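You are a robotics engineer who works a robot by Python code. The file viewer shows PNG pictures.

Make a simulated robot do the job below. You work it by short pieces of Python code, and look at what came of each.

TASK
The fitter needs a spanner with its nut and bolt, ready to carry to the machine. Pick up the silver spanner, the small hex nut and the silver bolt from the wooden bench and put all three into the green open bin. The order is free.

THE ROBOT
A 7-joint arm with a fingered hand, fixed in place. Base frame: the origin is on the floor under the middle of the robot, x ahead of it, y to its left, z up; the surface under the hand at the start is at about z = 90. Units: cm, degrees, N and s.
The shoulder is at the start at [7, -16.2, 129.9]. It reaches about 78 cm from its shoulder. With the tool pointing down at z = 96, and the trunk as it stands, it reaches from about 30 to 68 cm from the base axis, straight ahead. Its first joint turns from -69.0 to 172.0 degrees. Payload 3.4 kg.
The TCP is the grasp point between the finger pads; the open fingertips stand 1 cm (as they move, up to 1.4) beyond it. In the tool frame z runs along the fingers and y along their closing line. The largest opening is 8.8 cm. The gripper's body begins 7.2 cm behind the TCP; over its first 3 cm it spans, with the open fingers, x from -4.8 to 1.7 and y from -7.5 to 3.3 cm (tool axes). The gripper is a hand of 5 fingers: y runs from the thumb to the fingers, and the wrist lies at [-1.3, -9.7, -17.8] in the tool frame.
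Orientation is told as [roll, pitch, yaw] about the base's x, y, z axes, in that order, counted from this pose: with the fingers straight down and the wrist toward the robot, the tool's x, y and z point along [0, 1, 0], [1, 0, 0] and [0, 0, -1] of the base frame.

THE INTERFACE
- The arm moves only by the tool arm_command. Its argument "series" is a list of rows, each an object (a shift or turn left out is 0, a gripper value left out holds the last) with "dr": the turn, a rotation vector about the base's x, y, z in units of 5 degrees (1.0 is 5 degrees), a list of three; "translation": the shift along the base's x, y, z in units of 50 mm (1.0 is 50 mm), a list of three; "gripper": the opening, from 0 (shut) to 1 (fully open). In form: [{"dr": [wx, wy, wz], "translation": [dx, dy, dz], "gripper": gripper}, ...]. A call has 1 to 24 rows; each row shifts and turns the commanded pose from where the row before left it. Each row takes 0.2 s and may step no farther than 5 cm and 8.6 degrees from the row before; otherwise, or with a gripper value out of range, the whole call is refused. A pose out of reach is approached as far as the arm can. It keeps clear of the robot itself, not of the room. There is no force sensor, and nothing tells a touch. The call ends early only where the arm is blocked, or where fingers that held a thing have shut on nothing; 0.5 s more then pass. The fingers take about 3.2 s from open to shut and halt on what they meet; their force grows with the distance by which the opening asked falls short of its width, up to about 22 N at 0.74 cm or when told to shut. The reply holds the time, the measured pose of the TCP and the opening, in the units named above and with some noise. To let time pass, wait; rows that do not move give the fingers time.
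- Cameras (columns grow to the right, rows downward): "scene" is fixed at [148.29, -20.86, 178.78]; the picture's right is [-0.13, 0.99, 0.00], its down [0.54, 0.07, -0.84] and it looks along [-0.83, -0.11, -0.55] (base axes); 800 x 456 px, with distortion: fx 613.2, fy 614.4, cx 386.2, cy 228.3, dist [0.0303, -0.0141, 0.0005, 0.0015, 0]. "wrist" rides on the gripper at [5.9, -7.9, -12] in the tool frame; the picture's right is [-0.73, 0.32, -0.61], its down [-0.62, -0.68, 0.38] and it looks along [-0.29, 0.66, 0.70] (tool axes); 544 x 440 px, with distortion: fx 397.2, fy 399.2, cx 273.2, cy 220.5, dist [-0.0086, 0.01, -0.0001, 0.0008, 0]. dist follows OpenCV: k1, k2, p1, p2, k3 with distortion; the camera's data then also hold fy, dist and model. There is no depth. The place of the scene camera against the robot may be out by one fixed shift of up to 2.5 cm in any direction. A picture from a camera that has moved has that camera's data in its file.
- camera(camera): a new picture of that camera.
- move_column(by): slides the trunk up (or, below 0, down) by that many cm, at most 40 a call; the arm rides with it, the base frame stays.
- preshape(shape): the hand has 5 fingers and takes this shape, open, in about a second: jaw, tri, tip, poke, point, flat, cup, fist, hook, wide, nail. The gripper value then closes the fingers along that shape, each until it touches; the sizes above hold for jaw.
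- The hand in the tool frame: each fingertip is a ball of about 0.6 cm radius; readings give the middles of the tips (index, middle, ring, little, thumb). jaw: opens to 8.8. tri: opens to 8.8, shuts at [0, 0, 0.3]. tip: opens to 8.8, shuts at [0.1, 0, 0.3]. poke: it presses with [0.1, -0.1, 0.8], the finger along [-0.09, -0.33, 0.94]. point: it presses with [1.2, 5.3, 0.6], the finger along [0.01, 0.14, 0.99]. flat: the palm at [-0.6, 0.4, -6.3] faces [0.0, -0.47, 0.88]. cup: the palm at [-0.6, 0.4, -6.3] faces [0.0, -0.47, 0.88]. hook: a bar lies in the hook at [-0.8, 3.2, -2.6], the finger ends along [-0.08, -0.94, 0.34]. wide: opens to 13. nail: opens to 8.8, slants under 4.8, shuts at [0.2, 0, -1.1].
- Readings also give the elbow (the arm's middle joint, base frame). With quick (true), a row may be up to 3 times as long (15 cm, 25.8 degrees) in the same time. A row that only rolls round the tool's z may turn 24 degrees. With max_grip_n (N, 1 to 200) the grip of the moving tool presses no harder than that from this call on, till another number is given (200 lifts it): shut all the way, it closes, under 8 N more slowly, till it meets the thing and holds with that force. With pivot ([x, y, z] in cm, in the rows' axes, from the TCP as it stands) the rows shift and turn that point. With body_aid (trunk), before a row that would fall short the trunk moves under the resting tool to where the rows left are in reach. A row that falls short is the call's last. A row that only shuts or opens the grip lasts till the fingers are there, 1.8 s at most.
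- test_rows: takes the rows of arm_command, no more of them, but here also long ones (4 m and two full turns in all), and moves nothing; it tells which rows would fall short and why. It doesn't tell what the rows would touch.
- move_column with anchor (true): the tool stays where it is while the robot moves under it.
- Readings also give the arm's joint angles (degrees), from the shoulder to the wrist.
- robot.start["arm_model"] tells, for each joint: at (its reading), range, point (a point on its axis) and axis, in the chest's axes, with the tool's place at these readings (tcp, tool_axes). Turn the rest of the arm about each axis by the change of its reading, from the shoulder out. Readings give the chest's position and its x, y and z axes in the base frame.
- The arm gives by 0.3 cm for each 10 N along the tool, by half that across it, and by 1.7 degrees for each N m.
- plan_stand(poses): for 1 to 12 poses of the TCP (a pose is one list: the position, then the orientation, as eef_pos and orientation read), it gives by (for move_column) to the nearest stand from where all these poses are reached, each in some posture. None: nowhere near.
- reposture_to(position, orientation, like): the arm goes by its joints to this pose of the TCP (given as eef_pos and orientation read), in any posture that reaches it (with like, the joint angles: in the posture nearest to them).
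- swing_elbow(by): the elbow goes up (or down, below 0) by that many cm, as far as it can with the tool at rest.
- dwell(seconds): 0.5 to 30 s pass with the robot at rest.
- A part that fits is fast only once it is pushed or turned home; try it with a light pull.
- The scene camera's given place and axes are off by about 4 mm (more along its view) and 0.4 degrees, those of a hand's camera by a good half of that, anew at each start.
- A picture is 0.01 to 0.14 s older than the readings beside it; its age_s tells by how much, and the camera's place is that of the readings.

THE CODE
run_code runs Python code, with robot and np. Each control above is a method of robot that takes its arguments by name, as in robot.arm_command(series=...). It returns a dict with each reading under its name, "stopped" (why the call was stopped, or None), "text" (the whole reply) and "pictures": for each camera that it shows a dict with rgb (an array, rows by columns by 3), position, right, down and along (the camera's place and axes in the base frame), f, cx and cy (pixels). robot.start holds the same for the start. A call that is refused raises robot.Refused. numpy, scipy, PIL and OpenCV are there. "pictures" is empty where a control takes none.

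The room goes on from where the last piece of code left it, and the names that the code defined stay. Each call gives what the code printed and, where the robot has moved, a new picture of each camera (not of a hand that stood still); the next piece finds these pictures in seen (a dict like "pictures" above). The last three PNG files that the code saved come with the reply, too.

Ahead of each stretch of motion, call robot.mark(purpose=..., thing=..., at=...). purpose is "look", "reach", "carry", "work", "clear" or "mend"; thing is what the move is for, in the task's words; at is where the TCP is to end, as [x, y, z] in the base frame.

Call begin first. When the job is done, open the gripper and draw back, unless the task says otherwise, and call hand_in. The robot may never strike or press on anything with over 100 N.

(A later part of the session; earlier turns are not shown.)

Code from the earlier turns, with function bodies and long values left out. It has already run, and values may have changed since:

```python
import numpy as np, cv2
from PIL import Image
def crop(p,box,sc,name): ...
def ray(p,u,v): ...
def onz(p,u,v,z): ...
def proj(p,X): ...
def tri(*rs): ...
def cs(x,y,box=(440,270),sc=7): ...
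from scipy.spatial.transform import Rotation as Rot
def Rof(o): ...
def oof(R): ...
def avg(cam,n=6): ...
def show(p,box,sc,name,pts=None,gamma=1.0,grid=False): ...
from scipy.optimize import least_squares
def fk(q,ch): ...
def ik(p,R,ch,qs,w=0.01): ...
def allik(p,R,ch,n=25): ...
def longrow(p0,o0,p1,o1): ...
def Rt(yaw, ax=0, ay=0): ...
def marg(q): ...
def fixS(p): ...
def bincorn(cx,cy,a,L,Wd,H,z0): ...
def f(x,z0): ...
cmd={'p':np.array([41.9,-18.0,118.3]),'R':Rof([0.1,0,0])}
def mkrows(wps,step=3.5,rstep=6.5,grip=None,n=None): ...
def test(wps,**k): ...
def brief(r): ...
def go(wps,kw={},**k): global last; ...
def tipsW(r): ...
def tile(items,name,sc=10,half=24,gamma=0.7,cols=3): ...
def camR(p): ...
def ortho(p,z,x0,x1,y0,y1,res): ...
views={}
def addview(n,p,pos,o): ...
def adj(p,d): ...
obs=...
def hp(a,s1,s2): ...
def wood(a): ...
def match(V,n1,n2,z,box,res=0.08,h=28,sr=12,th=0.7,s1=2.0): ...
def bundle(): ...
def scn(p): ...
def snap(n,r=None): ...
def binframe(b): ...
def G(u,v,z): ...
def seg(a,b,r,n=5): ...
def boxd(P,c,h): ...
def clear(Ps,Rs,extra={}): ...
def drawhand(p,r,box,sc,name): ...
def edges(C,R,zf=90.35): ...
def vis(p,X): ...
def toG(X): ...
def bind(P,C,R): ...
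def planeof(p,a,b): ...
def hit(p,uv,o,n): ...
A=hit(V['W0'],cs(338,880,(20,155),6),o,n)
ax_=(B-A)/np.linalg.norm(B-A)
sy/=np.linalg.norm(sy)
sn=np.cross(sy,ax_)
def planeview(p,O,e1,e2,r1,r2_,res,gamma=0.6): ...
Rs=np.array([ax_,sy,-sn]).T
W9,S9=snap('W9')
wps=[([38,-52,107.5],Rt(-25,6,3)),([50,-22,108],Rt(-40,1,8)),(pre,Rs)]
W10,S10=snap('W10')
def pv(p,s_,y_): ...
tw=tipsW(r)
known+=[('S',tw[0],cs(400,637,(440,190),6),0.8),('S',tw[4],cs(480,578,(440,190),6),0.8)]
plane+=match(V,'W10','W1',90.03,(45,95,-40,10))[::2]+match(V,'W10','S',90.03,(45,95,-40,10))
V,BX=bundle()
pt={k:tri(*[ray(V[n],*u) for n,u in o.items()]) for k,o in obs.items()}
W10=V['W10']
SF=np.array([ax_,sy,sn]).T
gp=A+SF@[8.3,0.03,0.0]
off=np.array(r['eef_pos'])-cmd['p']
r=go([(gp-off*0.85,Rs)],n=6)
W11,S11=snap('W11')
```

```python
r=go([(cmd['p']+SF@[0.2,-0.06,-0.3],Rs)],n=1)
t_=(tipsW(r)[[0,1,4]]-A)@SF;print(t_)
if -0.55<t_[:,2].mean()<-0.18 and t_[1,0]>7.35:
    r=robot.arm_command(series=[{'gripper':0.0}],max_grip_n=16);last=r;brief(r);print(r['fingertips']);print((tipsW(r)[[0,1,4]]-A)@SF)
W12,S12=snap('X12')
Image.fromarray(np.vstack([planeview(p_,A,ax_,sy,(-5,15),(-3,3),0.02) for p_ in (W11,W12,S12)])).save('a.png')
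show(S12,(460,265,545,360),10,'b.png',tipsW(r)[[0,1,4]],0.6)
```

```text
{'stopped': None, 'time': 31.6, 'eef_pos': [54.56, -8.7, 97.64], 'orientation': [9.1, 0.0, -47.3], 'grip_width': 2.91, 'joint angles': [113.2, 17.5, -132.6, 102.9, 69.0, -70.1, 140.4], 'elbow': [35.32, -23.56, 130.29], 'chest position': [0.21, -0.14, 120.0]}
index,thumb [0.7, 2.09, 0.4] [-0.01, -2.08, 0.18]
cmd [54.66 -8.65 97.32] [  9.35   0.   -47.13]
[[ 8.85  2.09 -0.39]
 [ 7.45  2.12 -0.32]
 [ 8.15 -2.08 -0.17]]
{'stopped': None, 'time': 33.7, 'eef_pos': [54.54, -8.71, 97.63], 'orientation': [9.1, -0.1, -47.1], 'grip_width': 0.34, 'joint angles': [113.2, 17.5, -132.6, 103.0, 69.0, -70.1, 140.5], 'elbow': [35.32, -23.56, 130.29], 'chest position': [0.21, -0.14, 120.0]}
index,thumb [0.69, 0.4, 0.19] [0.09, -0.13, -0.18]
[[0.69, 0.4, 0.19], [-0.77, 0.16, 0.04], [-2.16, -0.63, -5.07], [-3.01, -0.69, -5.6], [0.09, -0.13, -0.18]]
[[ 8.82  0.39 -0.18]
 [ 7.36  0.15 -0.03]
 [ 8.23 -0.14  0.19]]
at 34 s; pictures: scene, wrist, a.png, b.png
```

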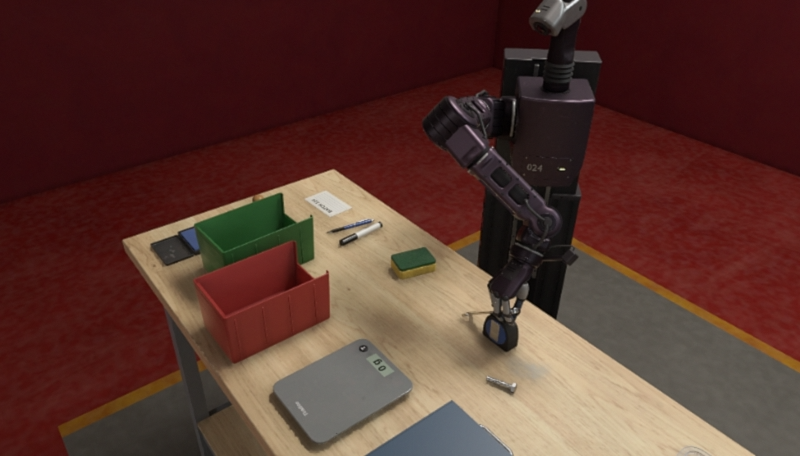

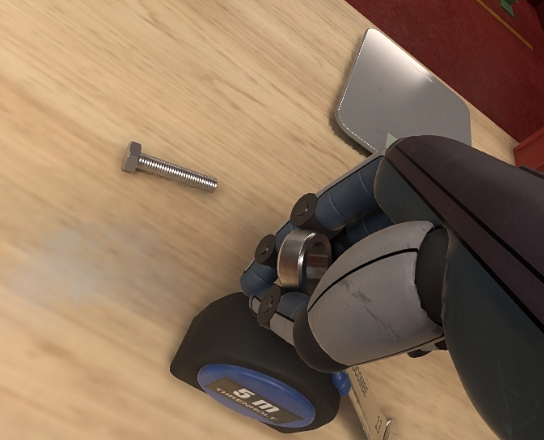

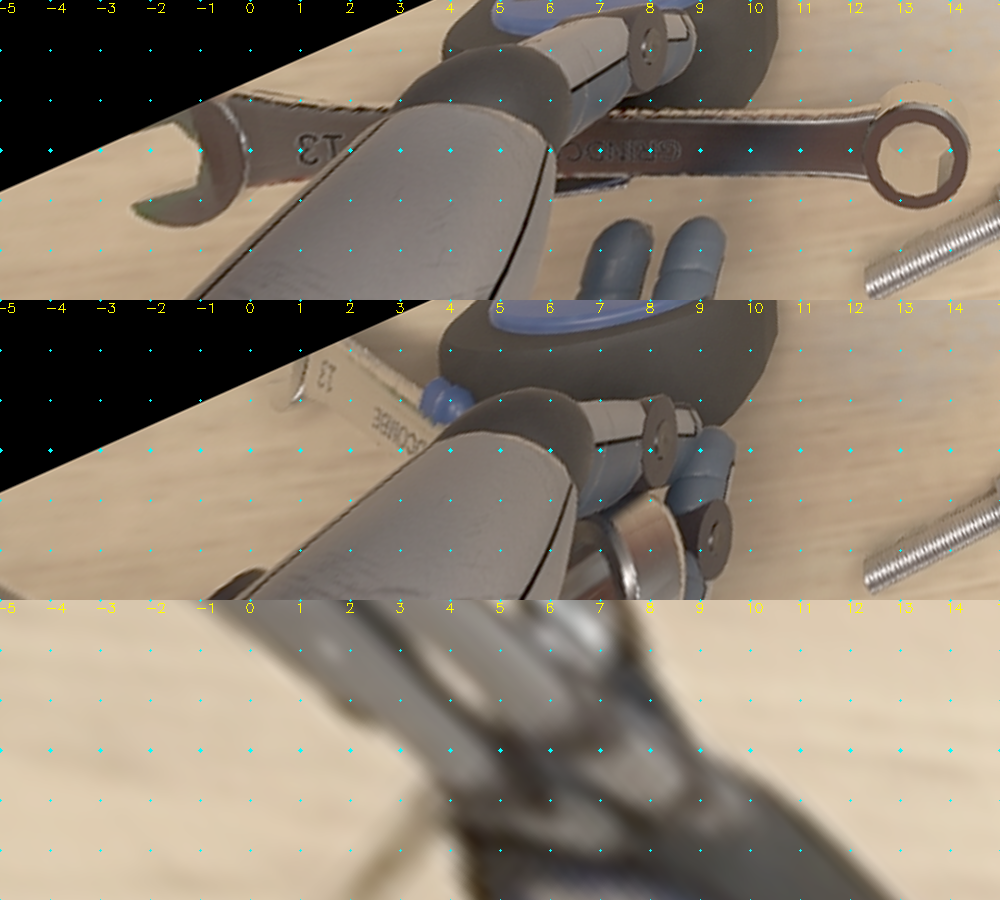

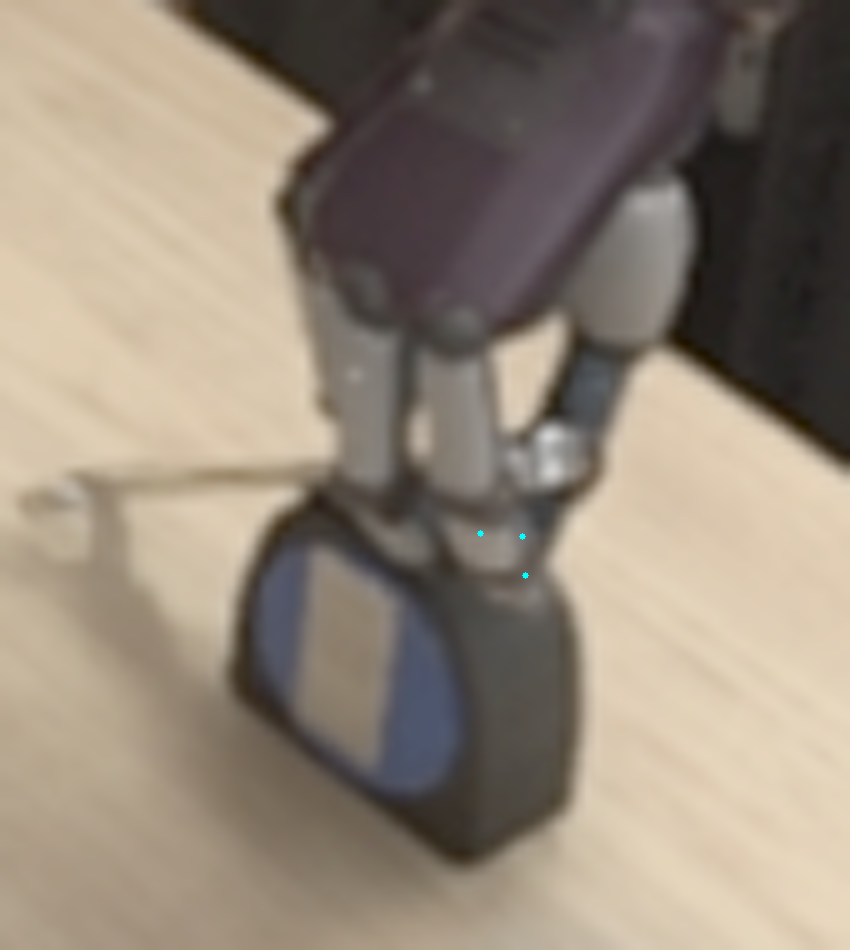

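```python
W13,S13=snap('X13')
print(np.abs(W13['rgb'].astype(int)-W12['rgb']).max())
show(W13,(220,180,360,340),7,'a.png',None,0.55)
show(W13,(300,330,460,440),6,'b.png',None,0.6)
show(S13,(450,290,535,335),13,'c.png',None,1.2)
print((onz(S13,462,315,90.2)-A)@SF,onz(S13,462,315,90.2))
X,e=tri(ray(W13,305,260),ray(S13,514.5,310.5));print(X,e,(X-r['eef_pos'])@Rof(r['orientation']))
```

```text
15
[-5.48  1.1  -5.28] [ 46.08 -18.08  90.2 ]
[ 55.06  -8.46 100.43] [array([-0.07, -0.1 ,  0.07]), array([ 0.07,  0.1 , -0.07])] [ 0.99  0.18 -2.68]
at 34 s; pictures: a.png, b.png, c.png
```

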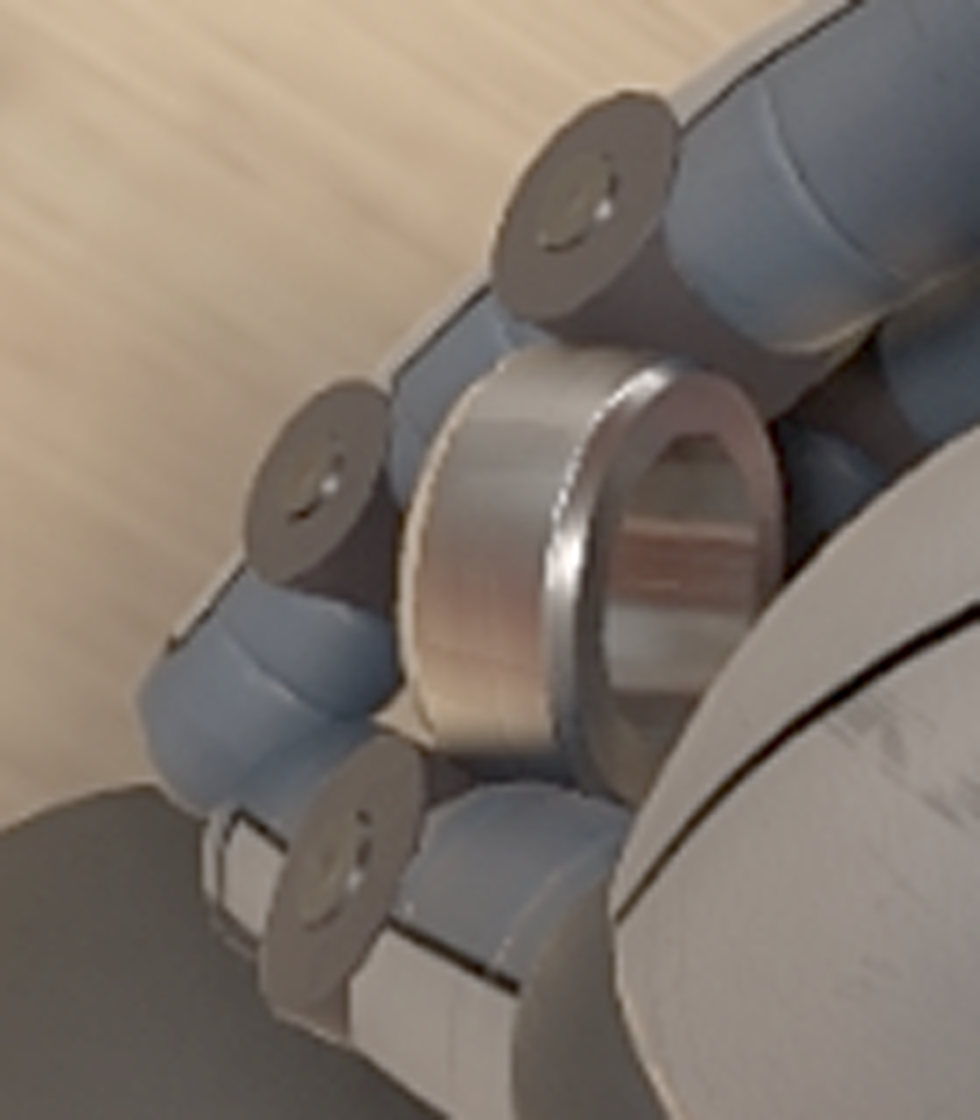

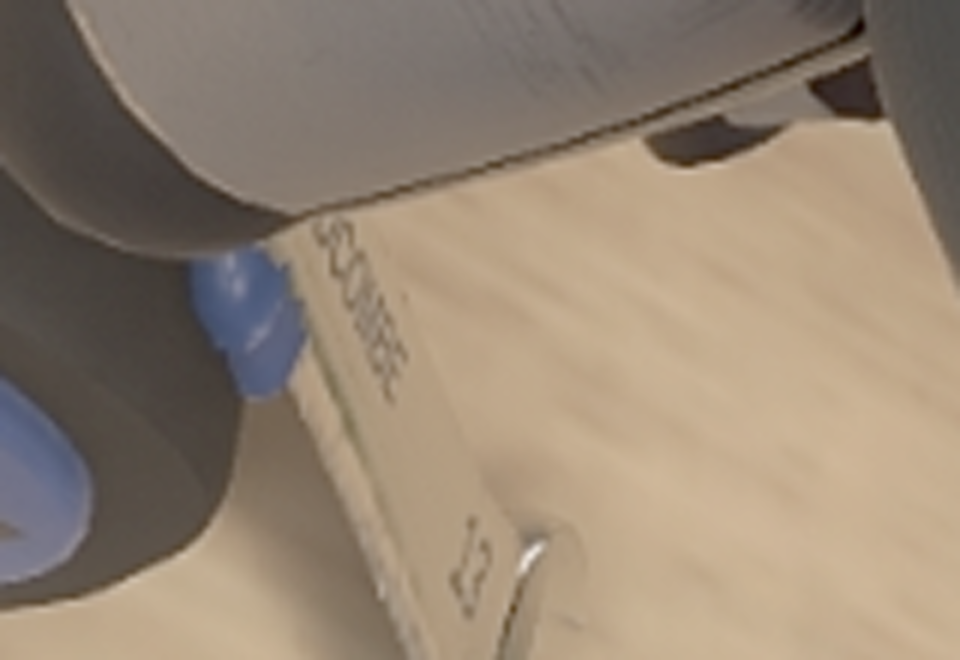

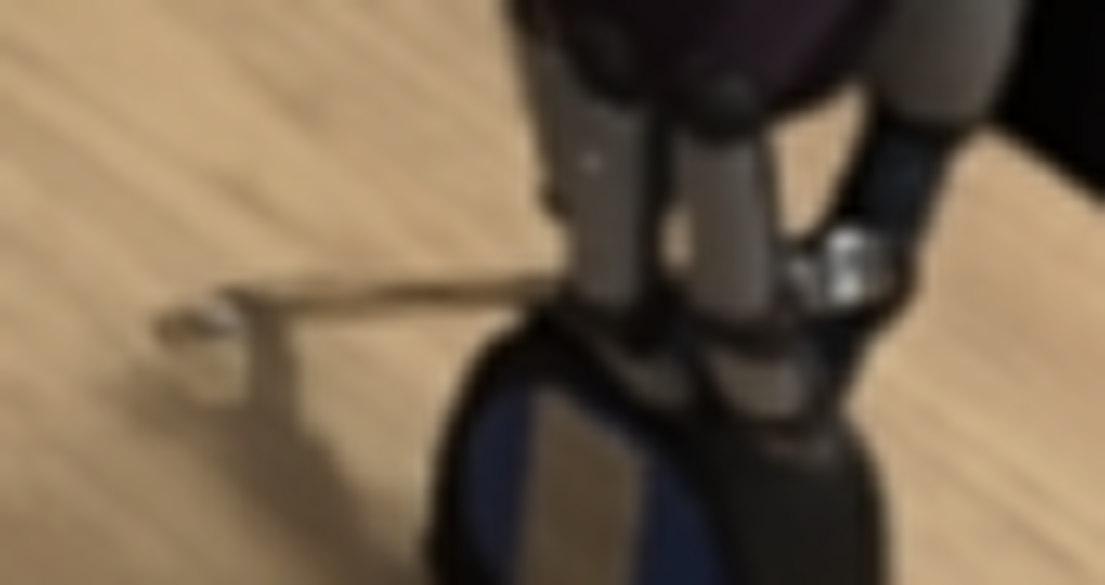

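```python
# spanner model: x along shank (s), y as sy, z down from the mid-plane
SP={'13':[1.35,0.05,-0.2],'E':[4.4,0.03,-0.2],'ringtop':[13.27,0,-0.46],'ringc':[13.27,0,0],'tipA':[-2.55,1.34,0],'tipB':[-3.0,-0.2,0]}
def fitsp(ob,x0):
    def f(x):
        R=Rot.from_rotvec(x[3:]).as_matrix()@Rs
        return np.concatenate([proj(p,x[:3]+R@(np.array(SP[k])-SP['ringc']))[0]-uv for p,k,uv in ob])
    q=least_squares(f,x0);R=Rot.from_rotvec(q.x[3:]).as_matrix()@Rs
    print('res',q.fun);print('ring',q.x[:3],'heading',np.degrees(np.arctan2(R[1,0],R[0,0])),'slope',np.degrees(np.arcsin(R[2,0])),'roll',np.degrees(np.arcsin(R[2,1])))
    for k in ('tipA','tipB'): print(k,q.x[:3]+R@(np.array(SP[k])-SP['ringc']))
    return q.x,R
xs,Rsp=fitsp([(W13,'13',(377.6,423.8)),(W13,'E',(366.6,393)),(W13,'ringtop',(317.5,265.3)),(S13,'tipA',(462.2,314.8)),(S13,'tipB',(467,312.3)),(S13,'ringc',(513.5,310.3))],np.r_[55,-8.5,100.4,sy*0.5])
robot.mark(purpose='mend',thing='silver spanner',at=[float(x) for x in cmd['p']+[0,0,1.5]])
hx=np.array([ax_[0],ax_[1],0]);hx/=np.linalg.norm(hx)
r=go([(cmd['p']+[0,0,1.5]-0.3*hx,Rs)],n=3);print(r['fingertips'])
W14,S14=snap('X14')
show(W14,(220,180,460,440),4,'a.png',None,0.55)
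show(S14,(450,280,535,350),12,'c.png',None,1.0)
```

```text
res [ 0.62 -0.81 -0.82  1.2  -0.   -0.33 -0.1  -0.18 -0.48  0.3  -0.42 -0.66]
ring [ 54.91  -8.62 100.35] heading 42.46970746454671 slope 37.91971817740365 roll 3.7860864180217204
tipA [ 46.55 -18.08  90.72]
tipB [ 45.31 -17.13  90.34]
{'stopped': None, 'time': 34.8, 'eef_pos': [54.43, -8.93, 99.04], 'orientation': [9.2, -0.1, -47.1], 'grip_width': 0.06, 'joint angles': [115.0, 18.5, -131.8, 104.0, 70.3, -70.9, 139.3], 'elbow': [34.98, -24.07, 130.99], 'chest position': [0.2, -0.14, 120.0]}
index,thumb [0.73, 0.46, 0.31] [0.13, -0.22, -0.01]
cmd [54.44 -8.85 98.82] [  9.35   0.   -47.13]
[[0.73, 0.46, 0.31], [-0.69, 0.16, 0.23], [-2.07, -0.32, -5.57], [-3.12, -0.5, -5.9], [0.13, -0.22, -0.01]]
at 35 s; pictures: scene, wrist, a.png, c.png
```

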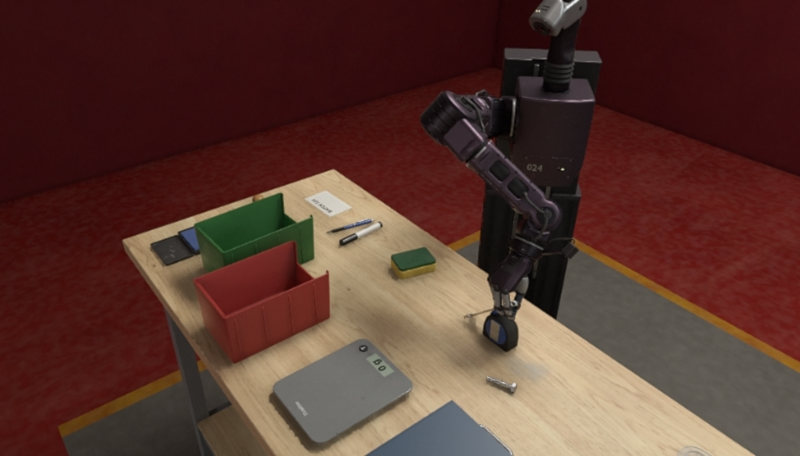

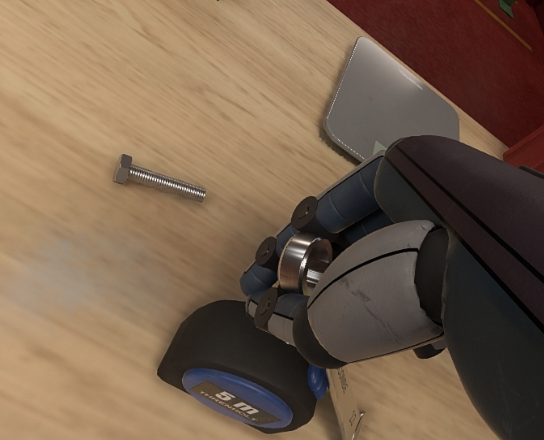

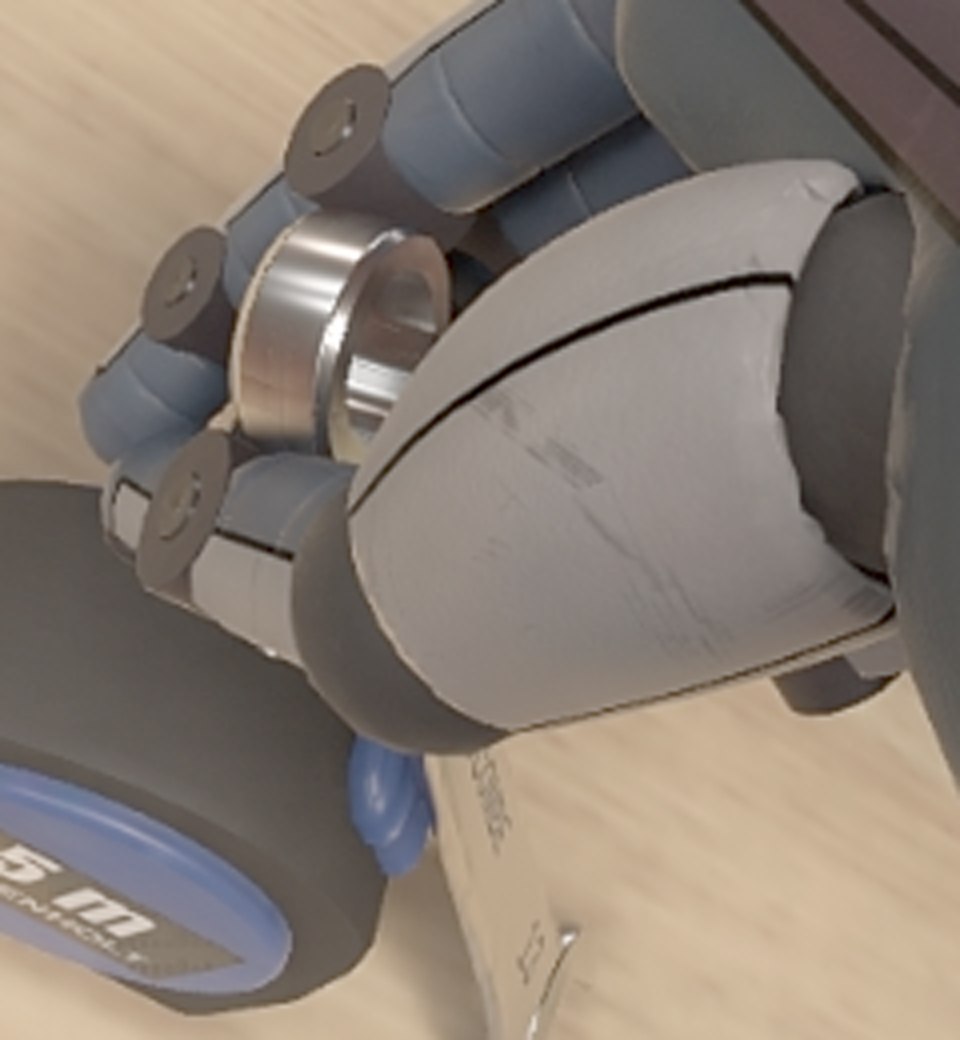

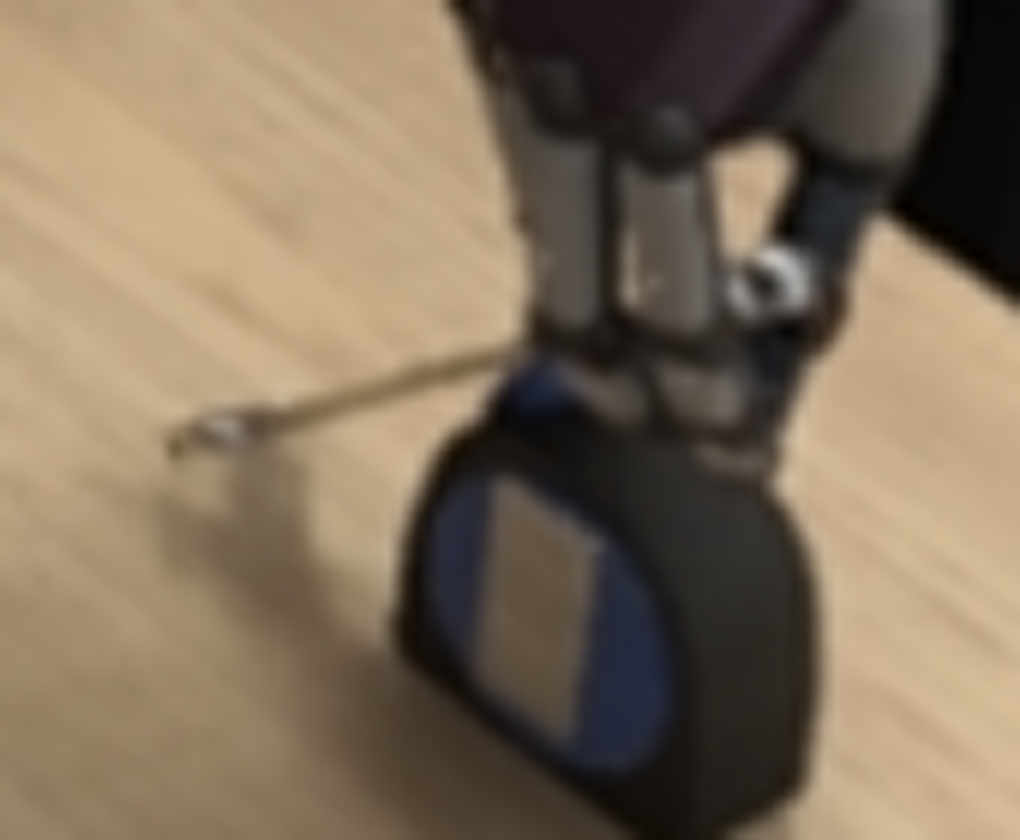

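```python
ob=[(W14,'13',cs(531,950,(220,180),4)),(W14,'E',cs(505,838,(220,180),4)),(W14,'ringtop',cs(385,355,(220,180),4)),(S14,'tipA',cs(175,452,(450,280),12)),(S14,'ringc',cs(770,288,(450,280),12))]
xs,Rsp=fitsp(ob,xs)
Rr=Rof(r['orientation']);print('ring in tool',(xs[:3]-r['eef_pos'])@Rr,'axis in tool',Rsp[:,0]@Rr)
mp=[xs[:3]+Rsp@(np.array(v)-SP['ringc']) for v in SP.values()]
show(S14,(455,300,485,330),30,'a.png',mp,1.2)
show(W14,(315,355,385,440),10,'b.png',mp,1.0)
show(W14,(235,195,355,335),7,'c.png',mp,0.55)
print('sponge',[onz(S14,*uv,90) for uv in [(401,279),(435,271),(391,267)]])
```

```text
res [ 0.65 -0.78 -0.8   0.85  0.12 -0.11  0.3  -0.27 -0.35  0.08]
ring [ 54.71  -8.71 101.7 ] heading 43.46831833452047 slope 44.02872871679682 roll 3.7348727911077986
tipA [ 47.32 -17.56  90.79]
tipB [ 46.1  -16.6   90.37]
ring in tool [ 0.78  0.04 -2.56] axis in tool [ 0.82 -0.01 -0.57]
sponge [array([ 35.04, -32.68,  90.  ]), array([ 30.83, -24.97,  90.  ]), array([ 30.69, -35.61,  90.  ])]
at 35 s; pictures: a.png, b.png, c.png
```

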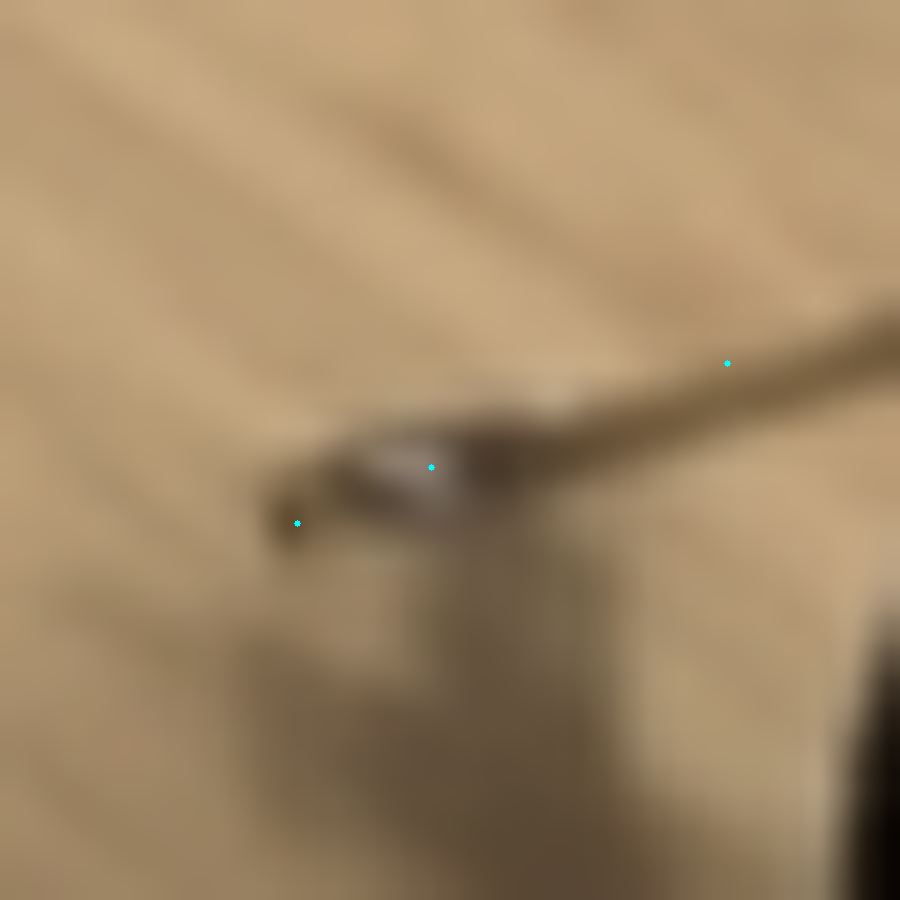

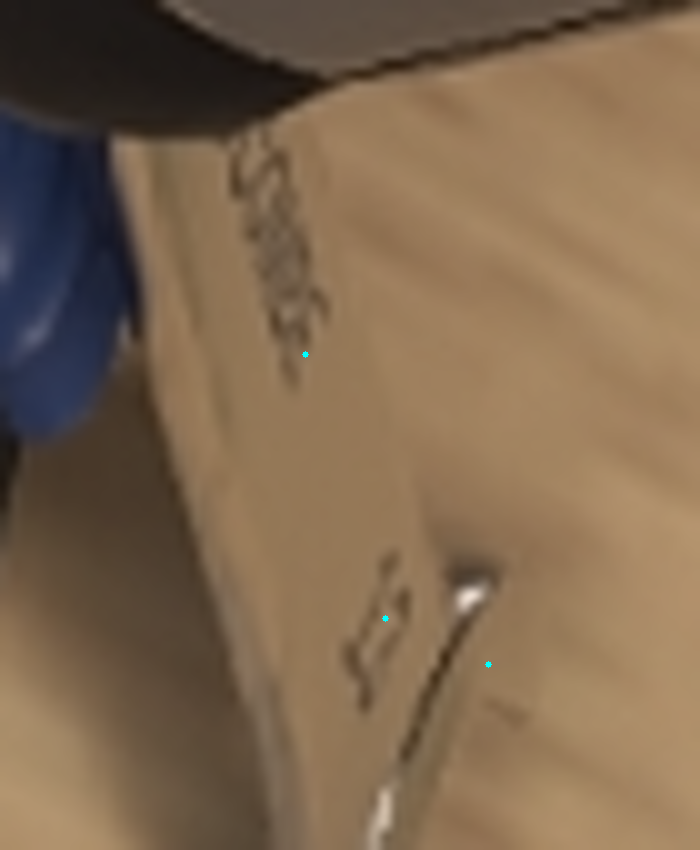

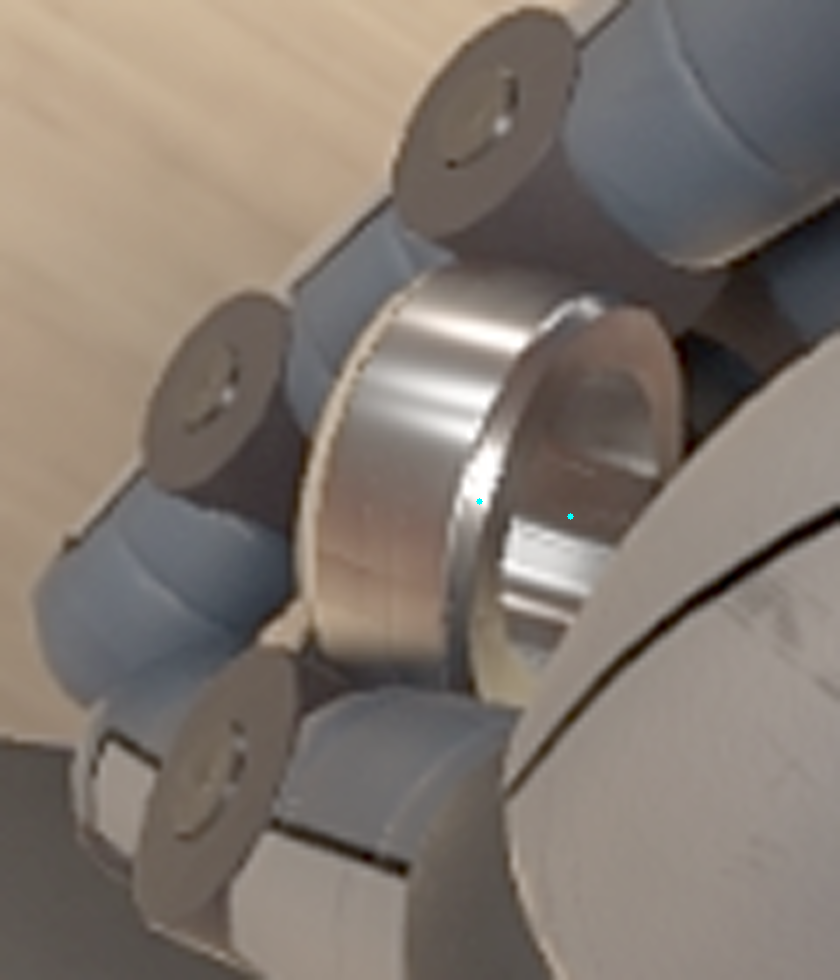

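```python
def H(h,y,z): return np.array([A[0],A[1],0])+h*hx+y*sy+[0,0,z]
print((cmd['p']-A)@hx,(cmd['p']-A)@sy)
wps=[(H(6.3,4,98.6),Rt(-50,0,8)),(H(4.6,7.5,96.5),Rt(-53,0,5)),(H(3.4,9.5,93.5),Rt(-55,0,2))]
end=(H(3.2,9.8,91.2),Rt(-55))
rows,_,_=mkrows(wps+[end],step=1.2);t=robot.test_rows(series=rows)['text'];print(t)
if t.startswith('every row'):
    robot.mark(purpose='mend',thing='silver spanner',at=[float(x) for x in end[0]])
    r=go(wps,step=1.2);print(r['fingertips'])
    W15,S15=snap('X15')
    show(S15,(400,260,535,390),7,'c.png',None,0.8)
```

```text
7.858871542255409 0.027774333870526878
every row is in reach
fingertips at the last pose, as now bent (base frame): [[58.5, -19.1, 91.0], [57.2, -19.7, 91.1], [55.7, -20.0, 96.8], [54.9, -20.5, 97.2], [57.7, -18.9, 91.3]]
{'stopped': None, 'time': 37.7, 'eef_pos': [57.64, -18.69, 93.82], 'orientation': [1.8, 0.0, -54.9], 'grip_width': 0.0, 'joint angles': [106.6, 24.9, -134.9, 90.1, 70.4, -70.0, 127.3], 'elbow': [35.48, -27.31, 126.23], 'chest position': [0.19, -0.17, 119.97]}
index,thumb [0.78, 0.13, 0.29] [0.09, 0.31, -0.14]
cmd [ 57.62 -18.83  93.5 ] [  2.   0. -55.]
[[0.78, 0.13, 0.29], [-0.72, -0.54, -0.15], [-2.11, -0.35, -5.54], [-3.06, -0.44, -5.98], [0.09, 0.31, -0.14]]
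at 38 s; pictures: scene, wrist, c.png
```

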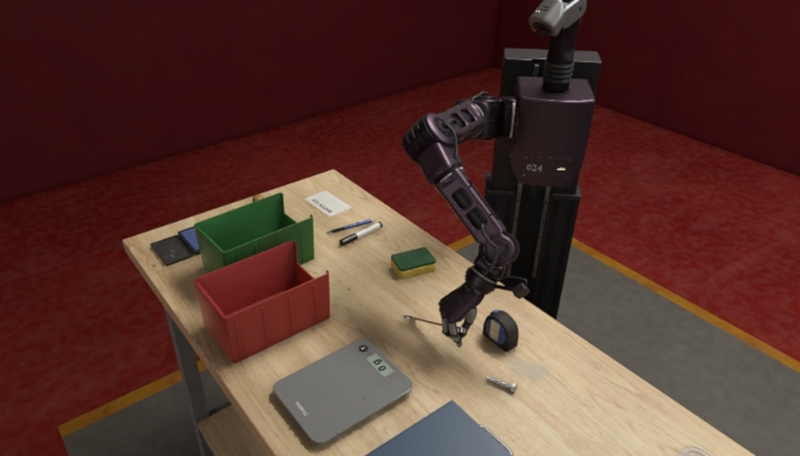

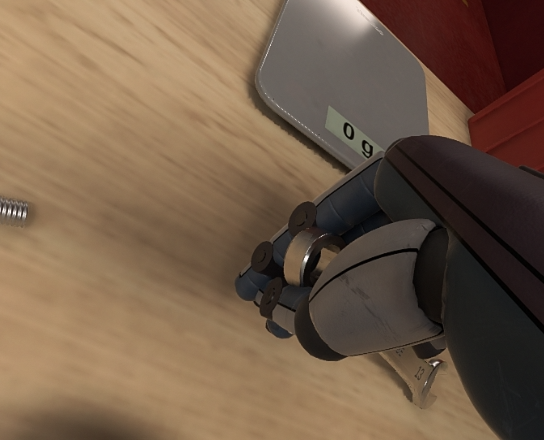

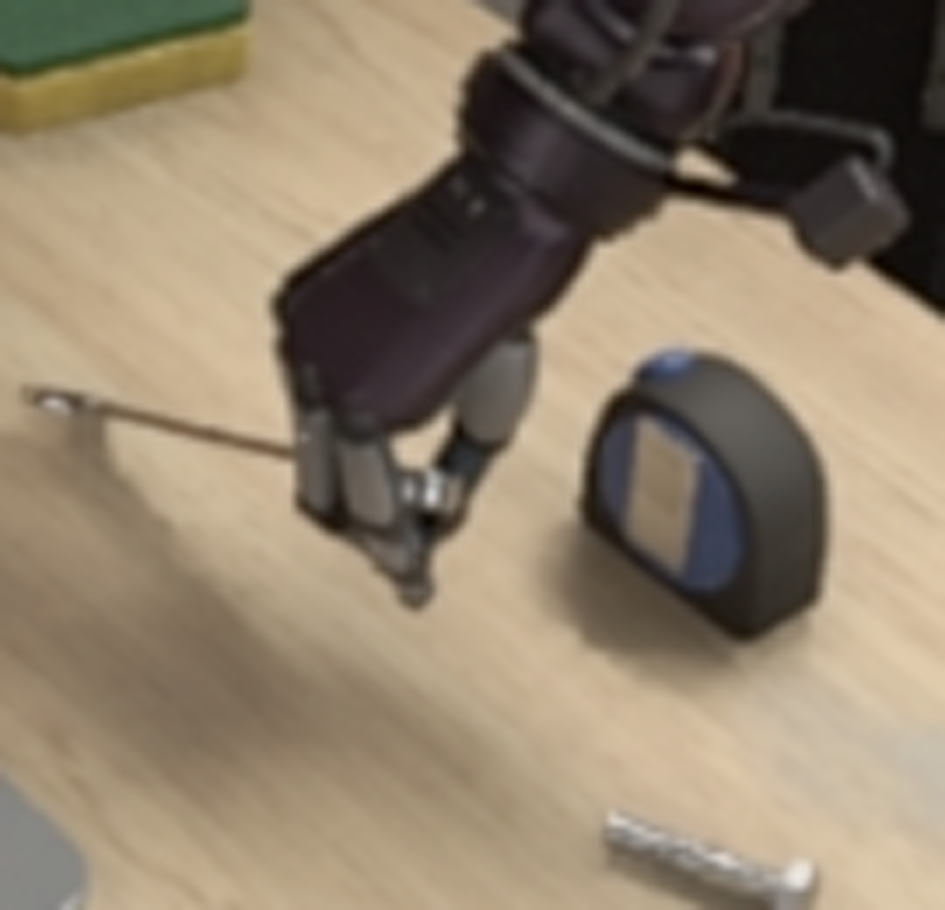

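```python
show(W15,(225,190,365,370),6,'a.png',None,0.5)
show(W15,(370,335,460,415),9,'b.png',None,0.8)
for z in (106,110,113):
    for yaw in (-105,-115):
        print(z,yaw,end=' ');test([(H(3.4,9.5,z-4),Rt(-55,0,2)),([50,-42,z],Rt(-70,4,2)),(G(4,2,z),Rt(yaw,10,2)),(G(5,1.5,91.5),Rt(-115,10,0))],n=24)
```

```text
106 -105 24 rows: would fall short: row 14 (row 14: joint 3, 6 at its end (1 is at the shoulder); short by 3.4 cm and 3.0 degrees; the last pose is in reach with the trunk moved by -5.0 cm; with body_aid the robot looks for a place from which the rows are in reach)
fingertips at the last pose, as now bent (base frame): [[38.6, -70.3, 91.3], [37.4, -69.1, 91.9], [35.8, -69.6, 97.0], [34.9, -69.1, 97.6], [37.9, -70.2, 91.6]]
106 -115 24 rows: would fall short: row 13, 14, 15, 16, 17, 19 (row 13: joint 3, 6 at its end (1 is at the shoulder); short by 1.9 cm and 2.0 degrees; the last pose is in reach with the trunk moved by -5.0 cm; with body_aid the robot looks for a place from which the rows are in reach)
fingertips at the last pose, as now bent (base frame): [[38.6, -70.3, 91.3], [37.4, -69.1, 91.9], [35.8, -69.6, 97.0], [34.9, -69.1, 97.6], [37.9, -70.2, 91.6]]
110 -105 24 rows: would fall short: row 12, 13, 14, 15, 16, 17, 18, 19, 20, 21, 24 (row 12: joint 3, 6 at its end (1 is at the shoulder); short by 3.4 cm and 3.0 degrees; the last pose is in reach with the trunk moved by -5.0 cm; with body_aid the robot looks for a place from which the rows are in reach)
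fingertips at the last pose, as now bent (base frame): [[38.6, -70.3, 91.3], [37.4, -69.1, 91.9], [35.8, -69.6, 97.1], [34.9, -69.1, 97.6], [37.9, -70.2, 91.6]]
110 -115 24 rows: would fall short: row 12, 13, 14, 15, 16, 17, 18, 19, 20, 21, 22, 23, 24 (row 12: joint 3, 6 at its end (1 is at the shoulder); short by 4.0 cm and 5.0 degrees; the last pose is in reach with the trunk moved by -5.0 cm; with body_aid the robot looks for a place from which the rows are in reach)
fingertips at the last pose, as now bent (base frame): [[38.6, -70.3, 91.3], [37.4, -69.1, 91.9], [35.8, -69.6, 97.1], [34.9, -69.1, 97.6], [37.9, -70.2, 91.6]]
113 -105 24 rows: would fall short: row 11, 12, 13, 14, 15, 16, 17, 18, 19, 20, 21, 22, 24 (row 11: joint 3, 6 at its end (1 is at the shoulder); short by 2.9 cm and 2.0 degrees; the last pose is in reach with the trunk moved by -5.0 cm; with body_aid the robot looks for a place from which the rows are in reach)
fingertips at the last pose, as now bent (base frame): [[38.7, -70.3, 91.3], [37.4, -69.1, 91.8], [35.8, -69.6, 97.0], [34.9, -69.1, 97.6], [37.9, -70.2, 91.6]]
113 -115 24 rows: would fall short: row 11, 12, 13, 14, 15, 16, 17, 18, 19, 20, 21, 22, 23, 24 (row 11: joint 3, 6 at its end (1 is at the shoulder); short by 3.0 cm and 3.0 degrees; the last pose is in reach with the trunk moved by -5.0 cm; with body_aid the robot looks for a place from which the rows are in reach)
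fingertips at the last pose, as now bent (base frame): [[38.7, -70.3, 91.3], [37.4, -69.1, 91.8], [35.8, -69.6, 97.0], [34.9, -69.1, 97.6], [37.9, -70.2, 91.6]]
at 38 s; pictures: scene, wrist, a.png, b.png
```

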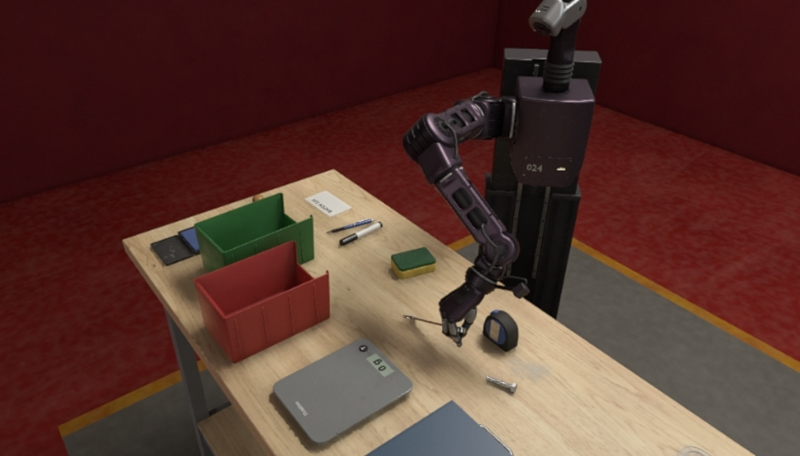

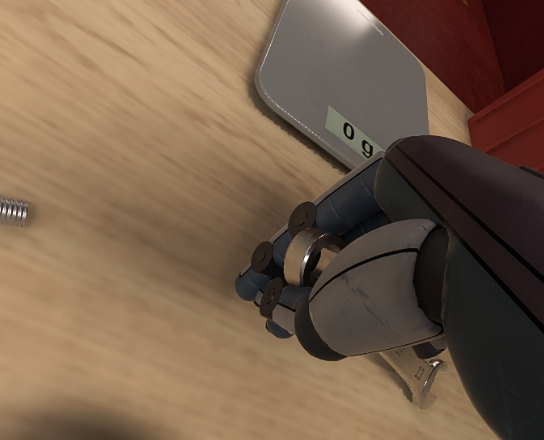

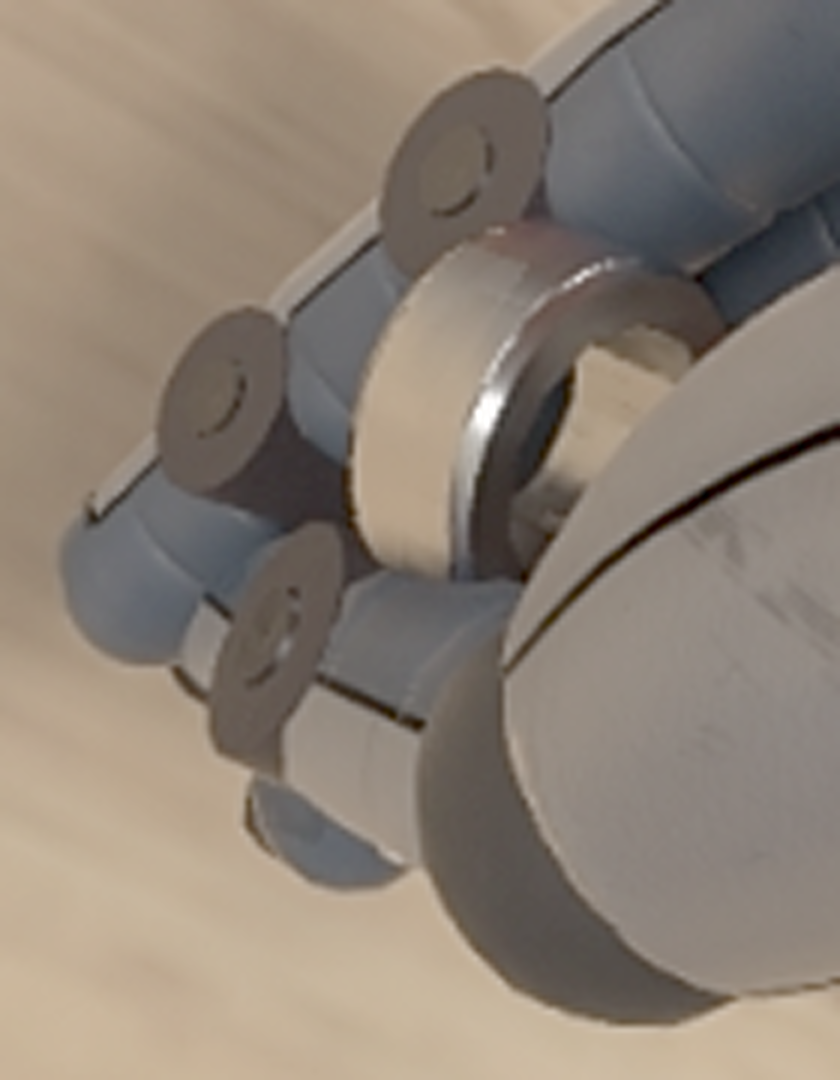

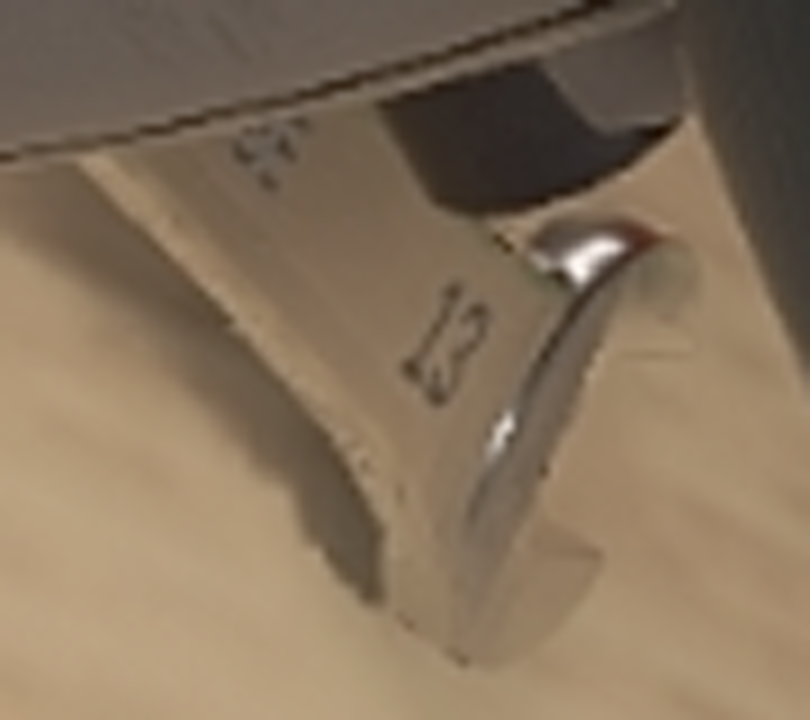

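```python
r=go([(H(3.4,9.7,91.05),Rt(-55))],n=3)
r=robot.arm_command(series=[{'gripper':0.12},{'gripper':0.36}]);last=r;brief(r)
W16,S16=snap('W16')
show(S16,(380,260,535,390),6,'c.png',None,0.8)
```

```text
{'stopped': None, 'time': 38.8, 'eef_pos': [57.69, -18.99, 91.18], 'orientation': [-0.6, -0.1, -54.7], 'grip_width': 0.0, 'joint angles': [102.8, 23.1, -135.2, 86.0, 70.2, -69.7, 125.6], 'elbow': [35.96, -26.51, 124.37], 'chest position': [0.19, -0.14, 119.97]}
index,thumb [0.49, 0.43, 0.43] [0.01, 0.03, -0.16]
cmd [ 57.76 -18.97  91.05] [  0.   0. -55.]
{'stopped': None, 'time': 40.6, 'eef_pos': [57.78, -18.91, 91.13], 'orientation': [0.0, 0.0, -54.9], 'grip_width': 3.2, 'joint angles': [102.8, 23.4, -135.1, 86.4, 69.8, -69.3, 126.4], 'elbow': [35.69, -26.49, 124.54], 'chest position': [0.2, -0.18, 119.97]}
index,thumb [0.69, 2.1, 0.44] [0.05, -2.22, 0.18]
at 41 s; pictures: scene, wrist, c.png
```

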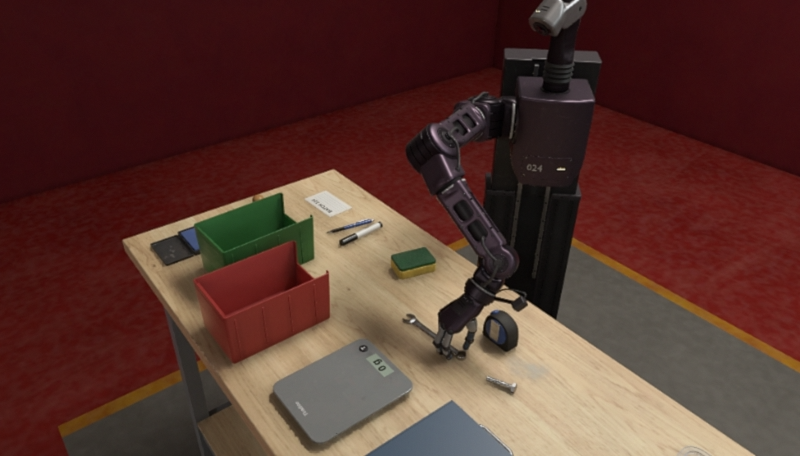

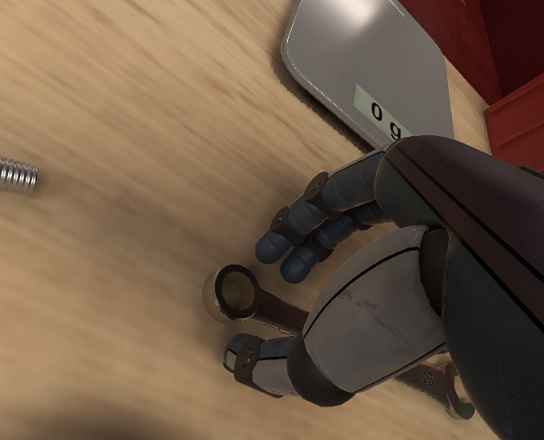

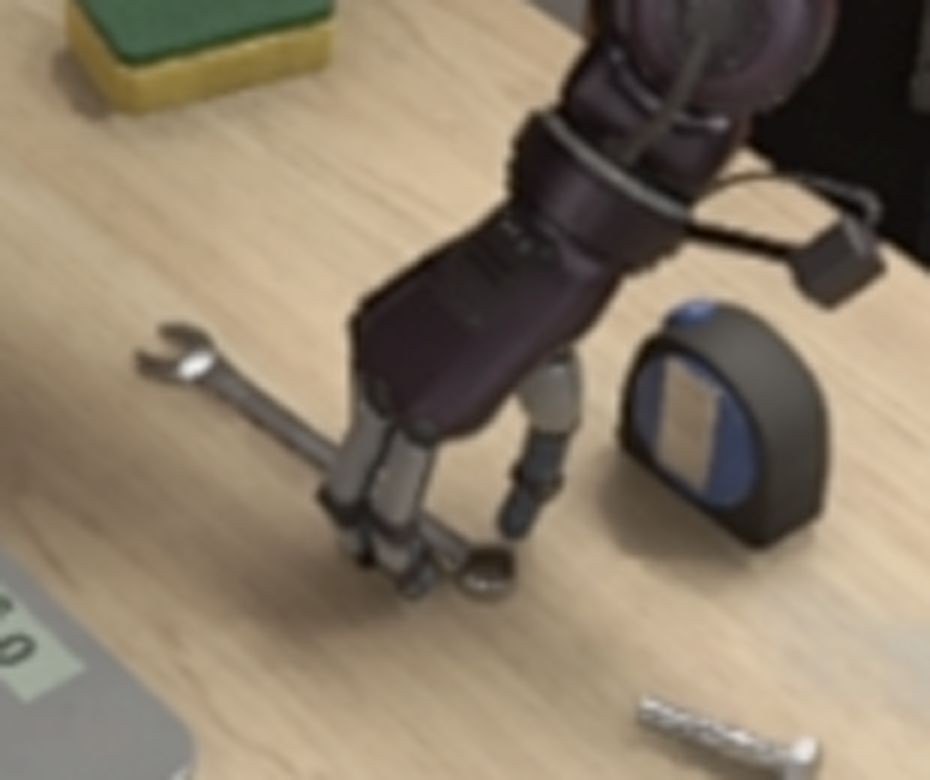

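```python
ringp=onz(W16,236.5,292,90.92);p13=onz(W16,427,378.5,90.52)
print(ringp,p13,np.linalg.norm(ringp-p13),onz(S16,*cs(487,565,(380,260),6),90.92))
tA=onz(S16,*cs(138,358,(380,260),6),90.3);tB=onz(S16,*cs(160,328,(380,260),6),90.3);print(tA,tB)
d=ringp-(tB*0.87+tA*0.13);d[2]=0;print(np.linalg.norm(d));d/=np.linalg.norm(d);hd=np.degrees(np.arctan2(d[1],d[0]));print(hd,np.degrees(np.arctan2(*(ringp-p13)[[1,0]])))
com=ringp-d*(13.27-4.9);Rg=Rt(hd-90);tgt=com-Rg@[0.2,-0.04,0];print(com,tgt)
wps=[(cmd['p']+[0,0,2]-1.5*d,Rt(-55)),([tgt[0],tgt[1],94.5],Rg)]
rows,_,_=mkrows(wps+[([tgt[0],tgt[1],89.5],Rg)],step=2.2);t=robot.test_rows(series=rows)['text'];print(t)
if t.startswith('every row') and abs(hd-35)<10:
    robot.mark(purpose='mend',thing='silver spanner',at=[float(tgt[0]),float(tgt[1]),89.6])
    r=go(wps,step=2.2)
    r=robot.preshape(shape='nail')
    r=go([([tgt[0],tgt[1],91.6],Rg)],n=11,grip=0.27)
    W17,S17=snap('W17');tw=tipsW(r)[[0,4]];print(tw,tw.mean(0))
    A2=ringp-13.27*d;A2[2]=90.55;sy2=np.cross(d,[0,0,1])
    Image.fromarray(np.vstack([planeview(p_,A2,d,sy2,(-5,15),(-3,3),0.02) for p_ in (W17,W16,S16)])).save('a.png')
    print((tw-A2)@np.array([d,sy2]).T)
```

```text
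[ 58.56 -17.75  90.92] [ 50.76 -26.89  90.52] 12.021767526902961 [ 58.61 -17.99  90.92]
[ 49.33 -30.7   90.3 ] [ 47.61 -30.09  90.3 ]
16.41179784639716
49.20259354754453 49.5205903436683
[ 53.09 -24.08  90.92] [ 52.99 -24.26  90.92]
every row is in reach
fingertips at the last pose, as now bent (base frame): [[55.1, -25.1, 89.2], [54.2, -26.2, 89.3], [51.2, -25.4, 94.3], [50.5, -26.1, 94.8], [51.3, -22.8, 89.4]]
at 41 s; pictures: scene, wrist
```

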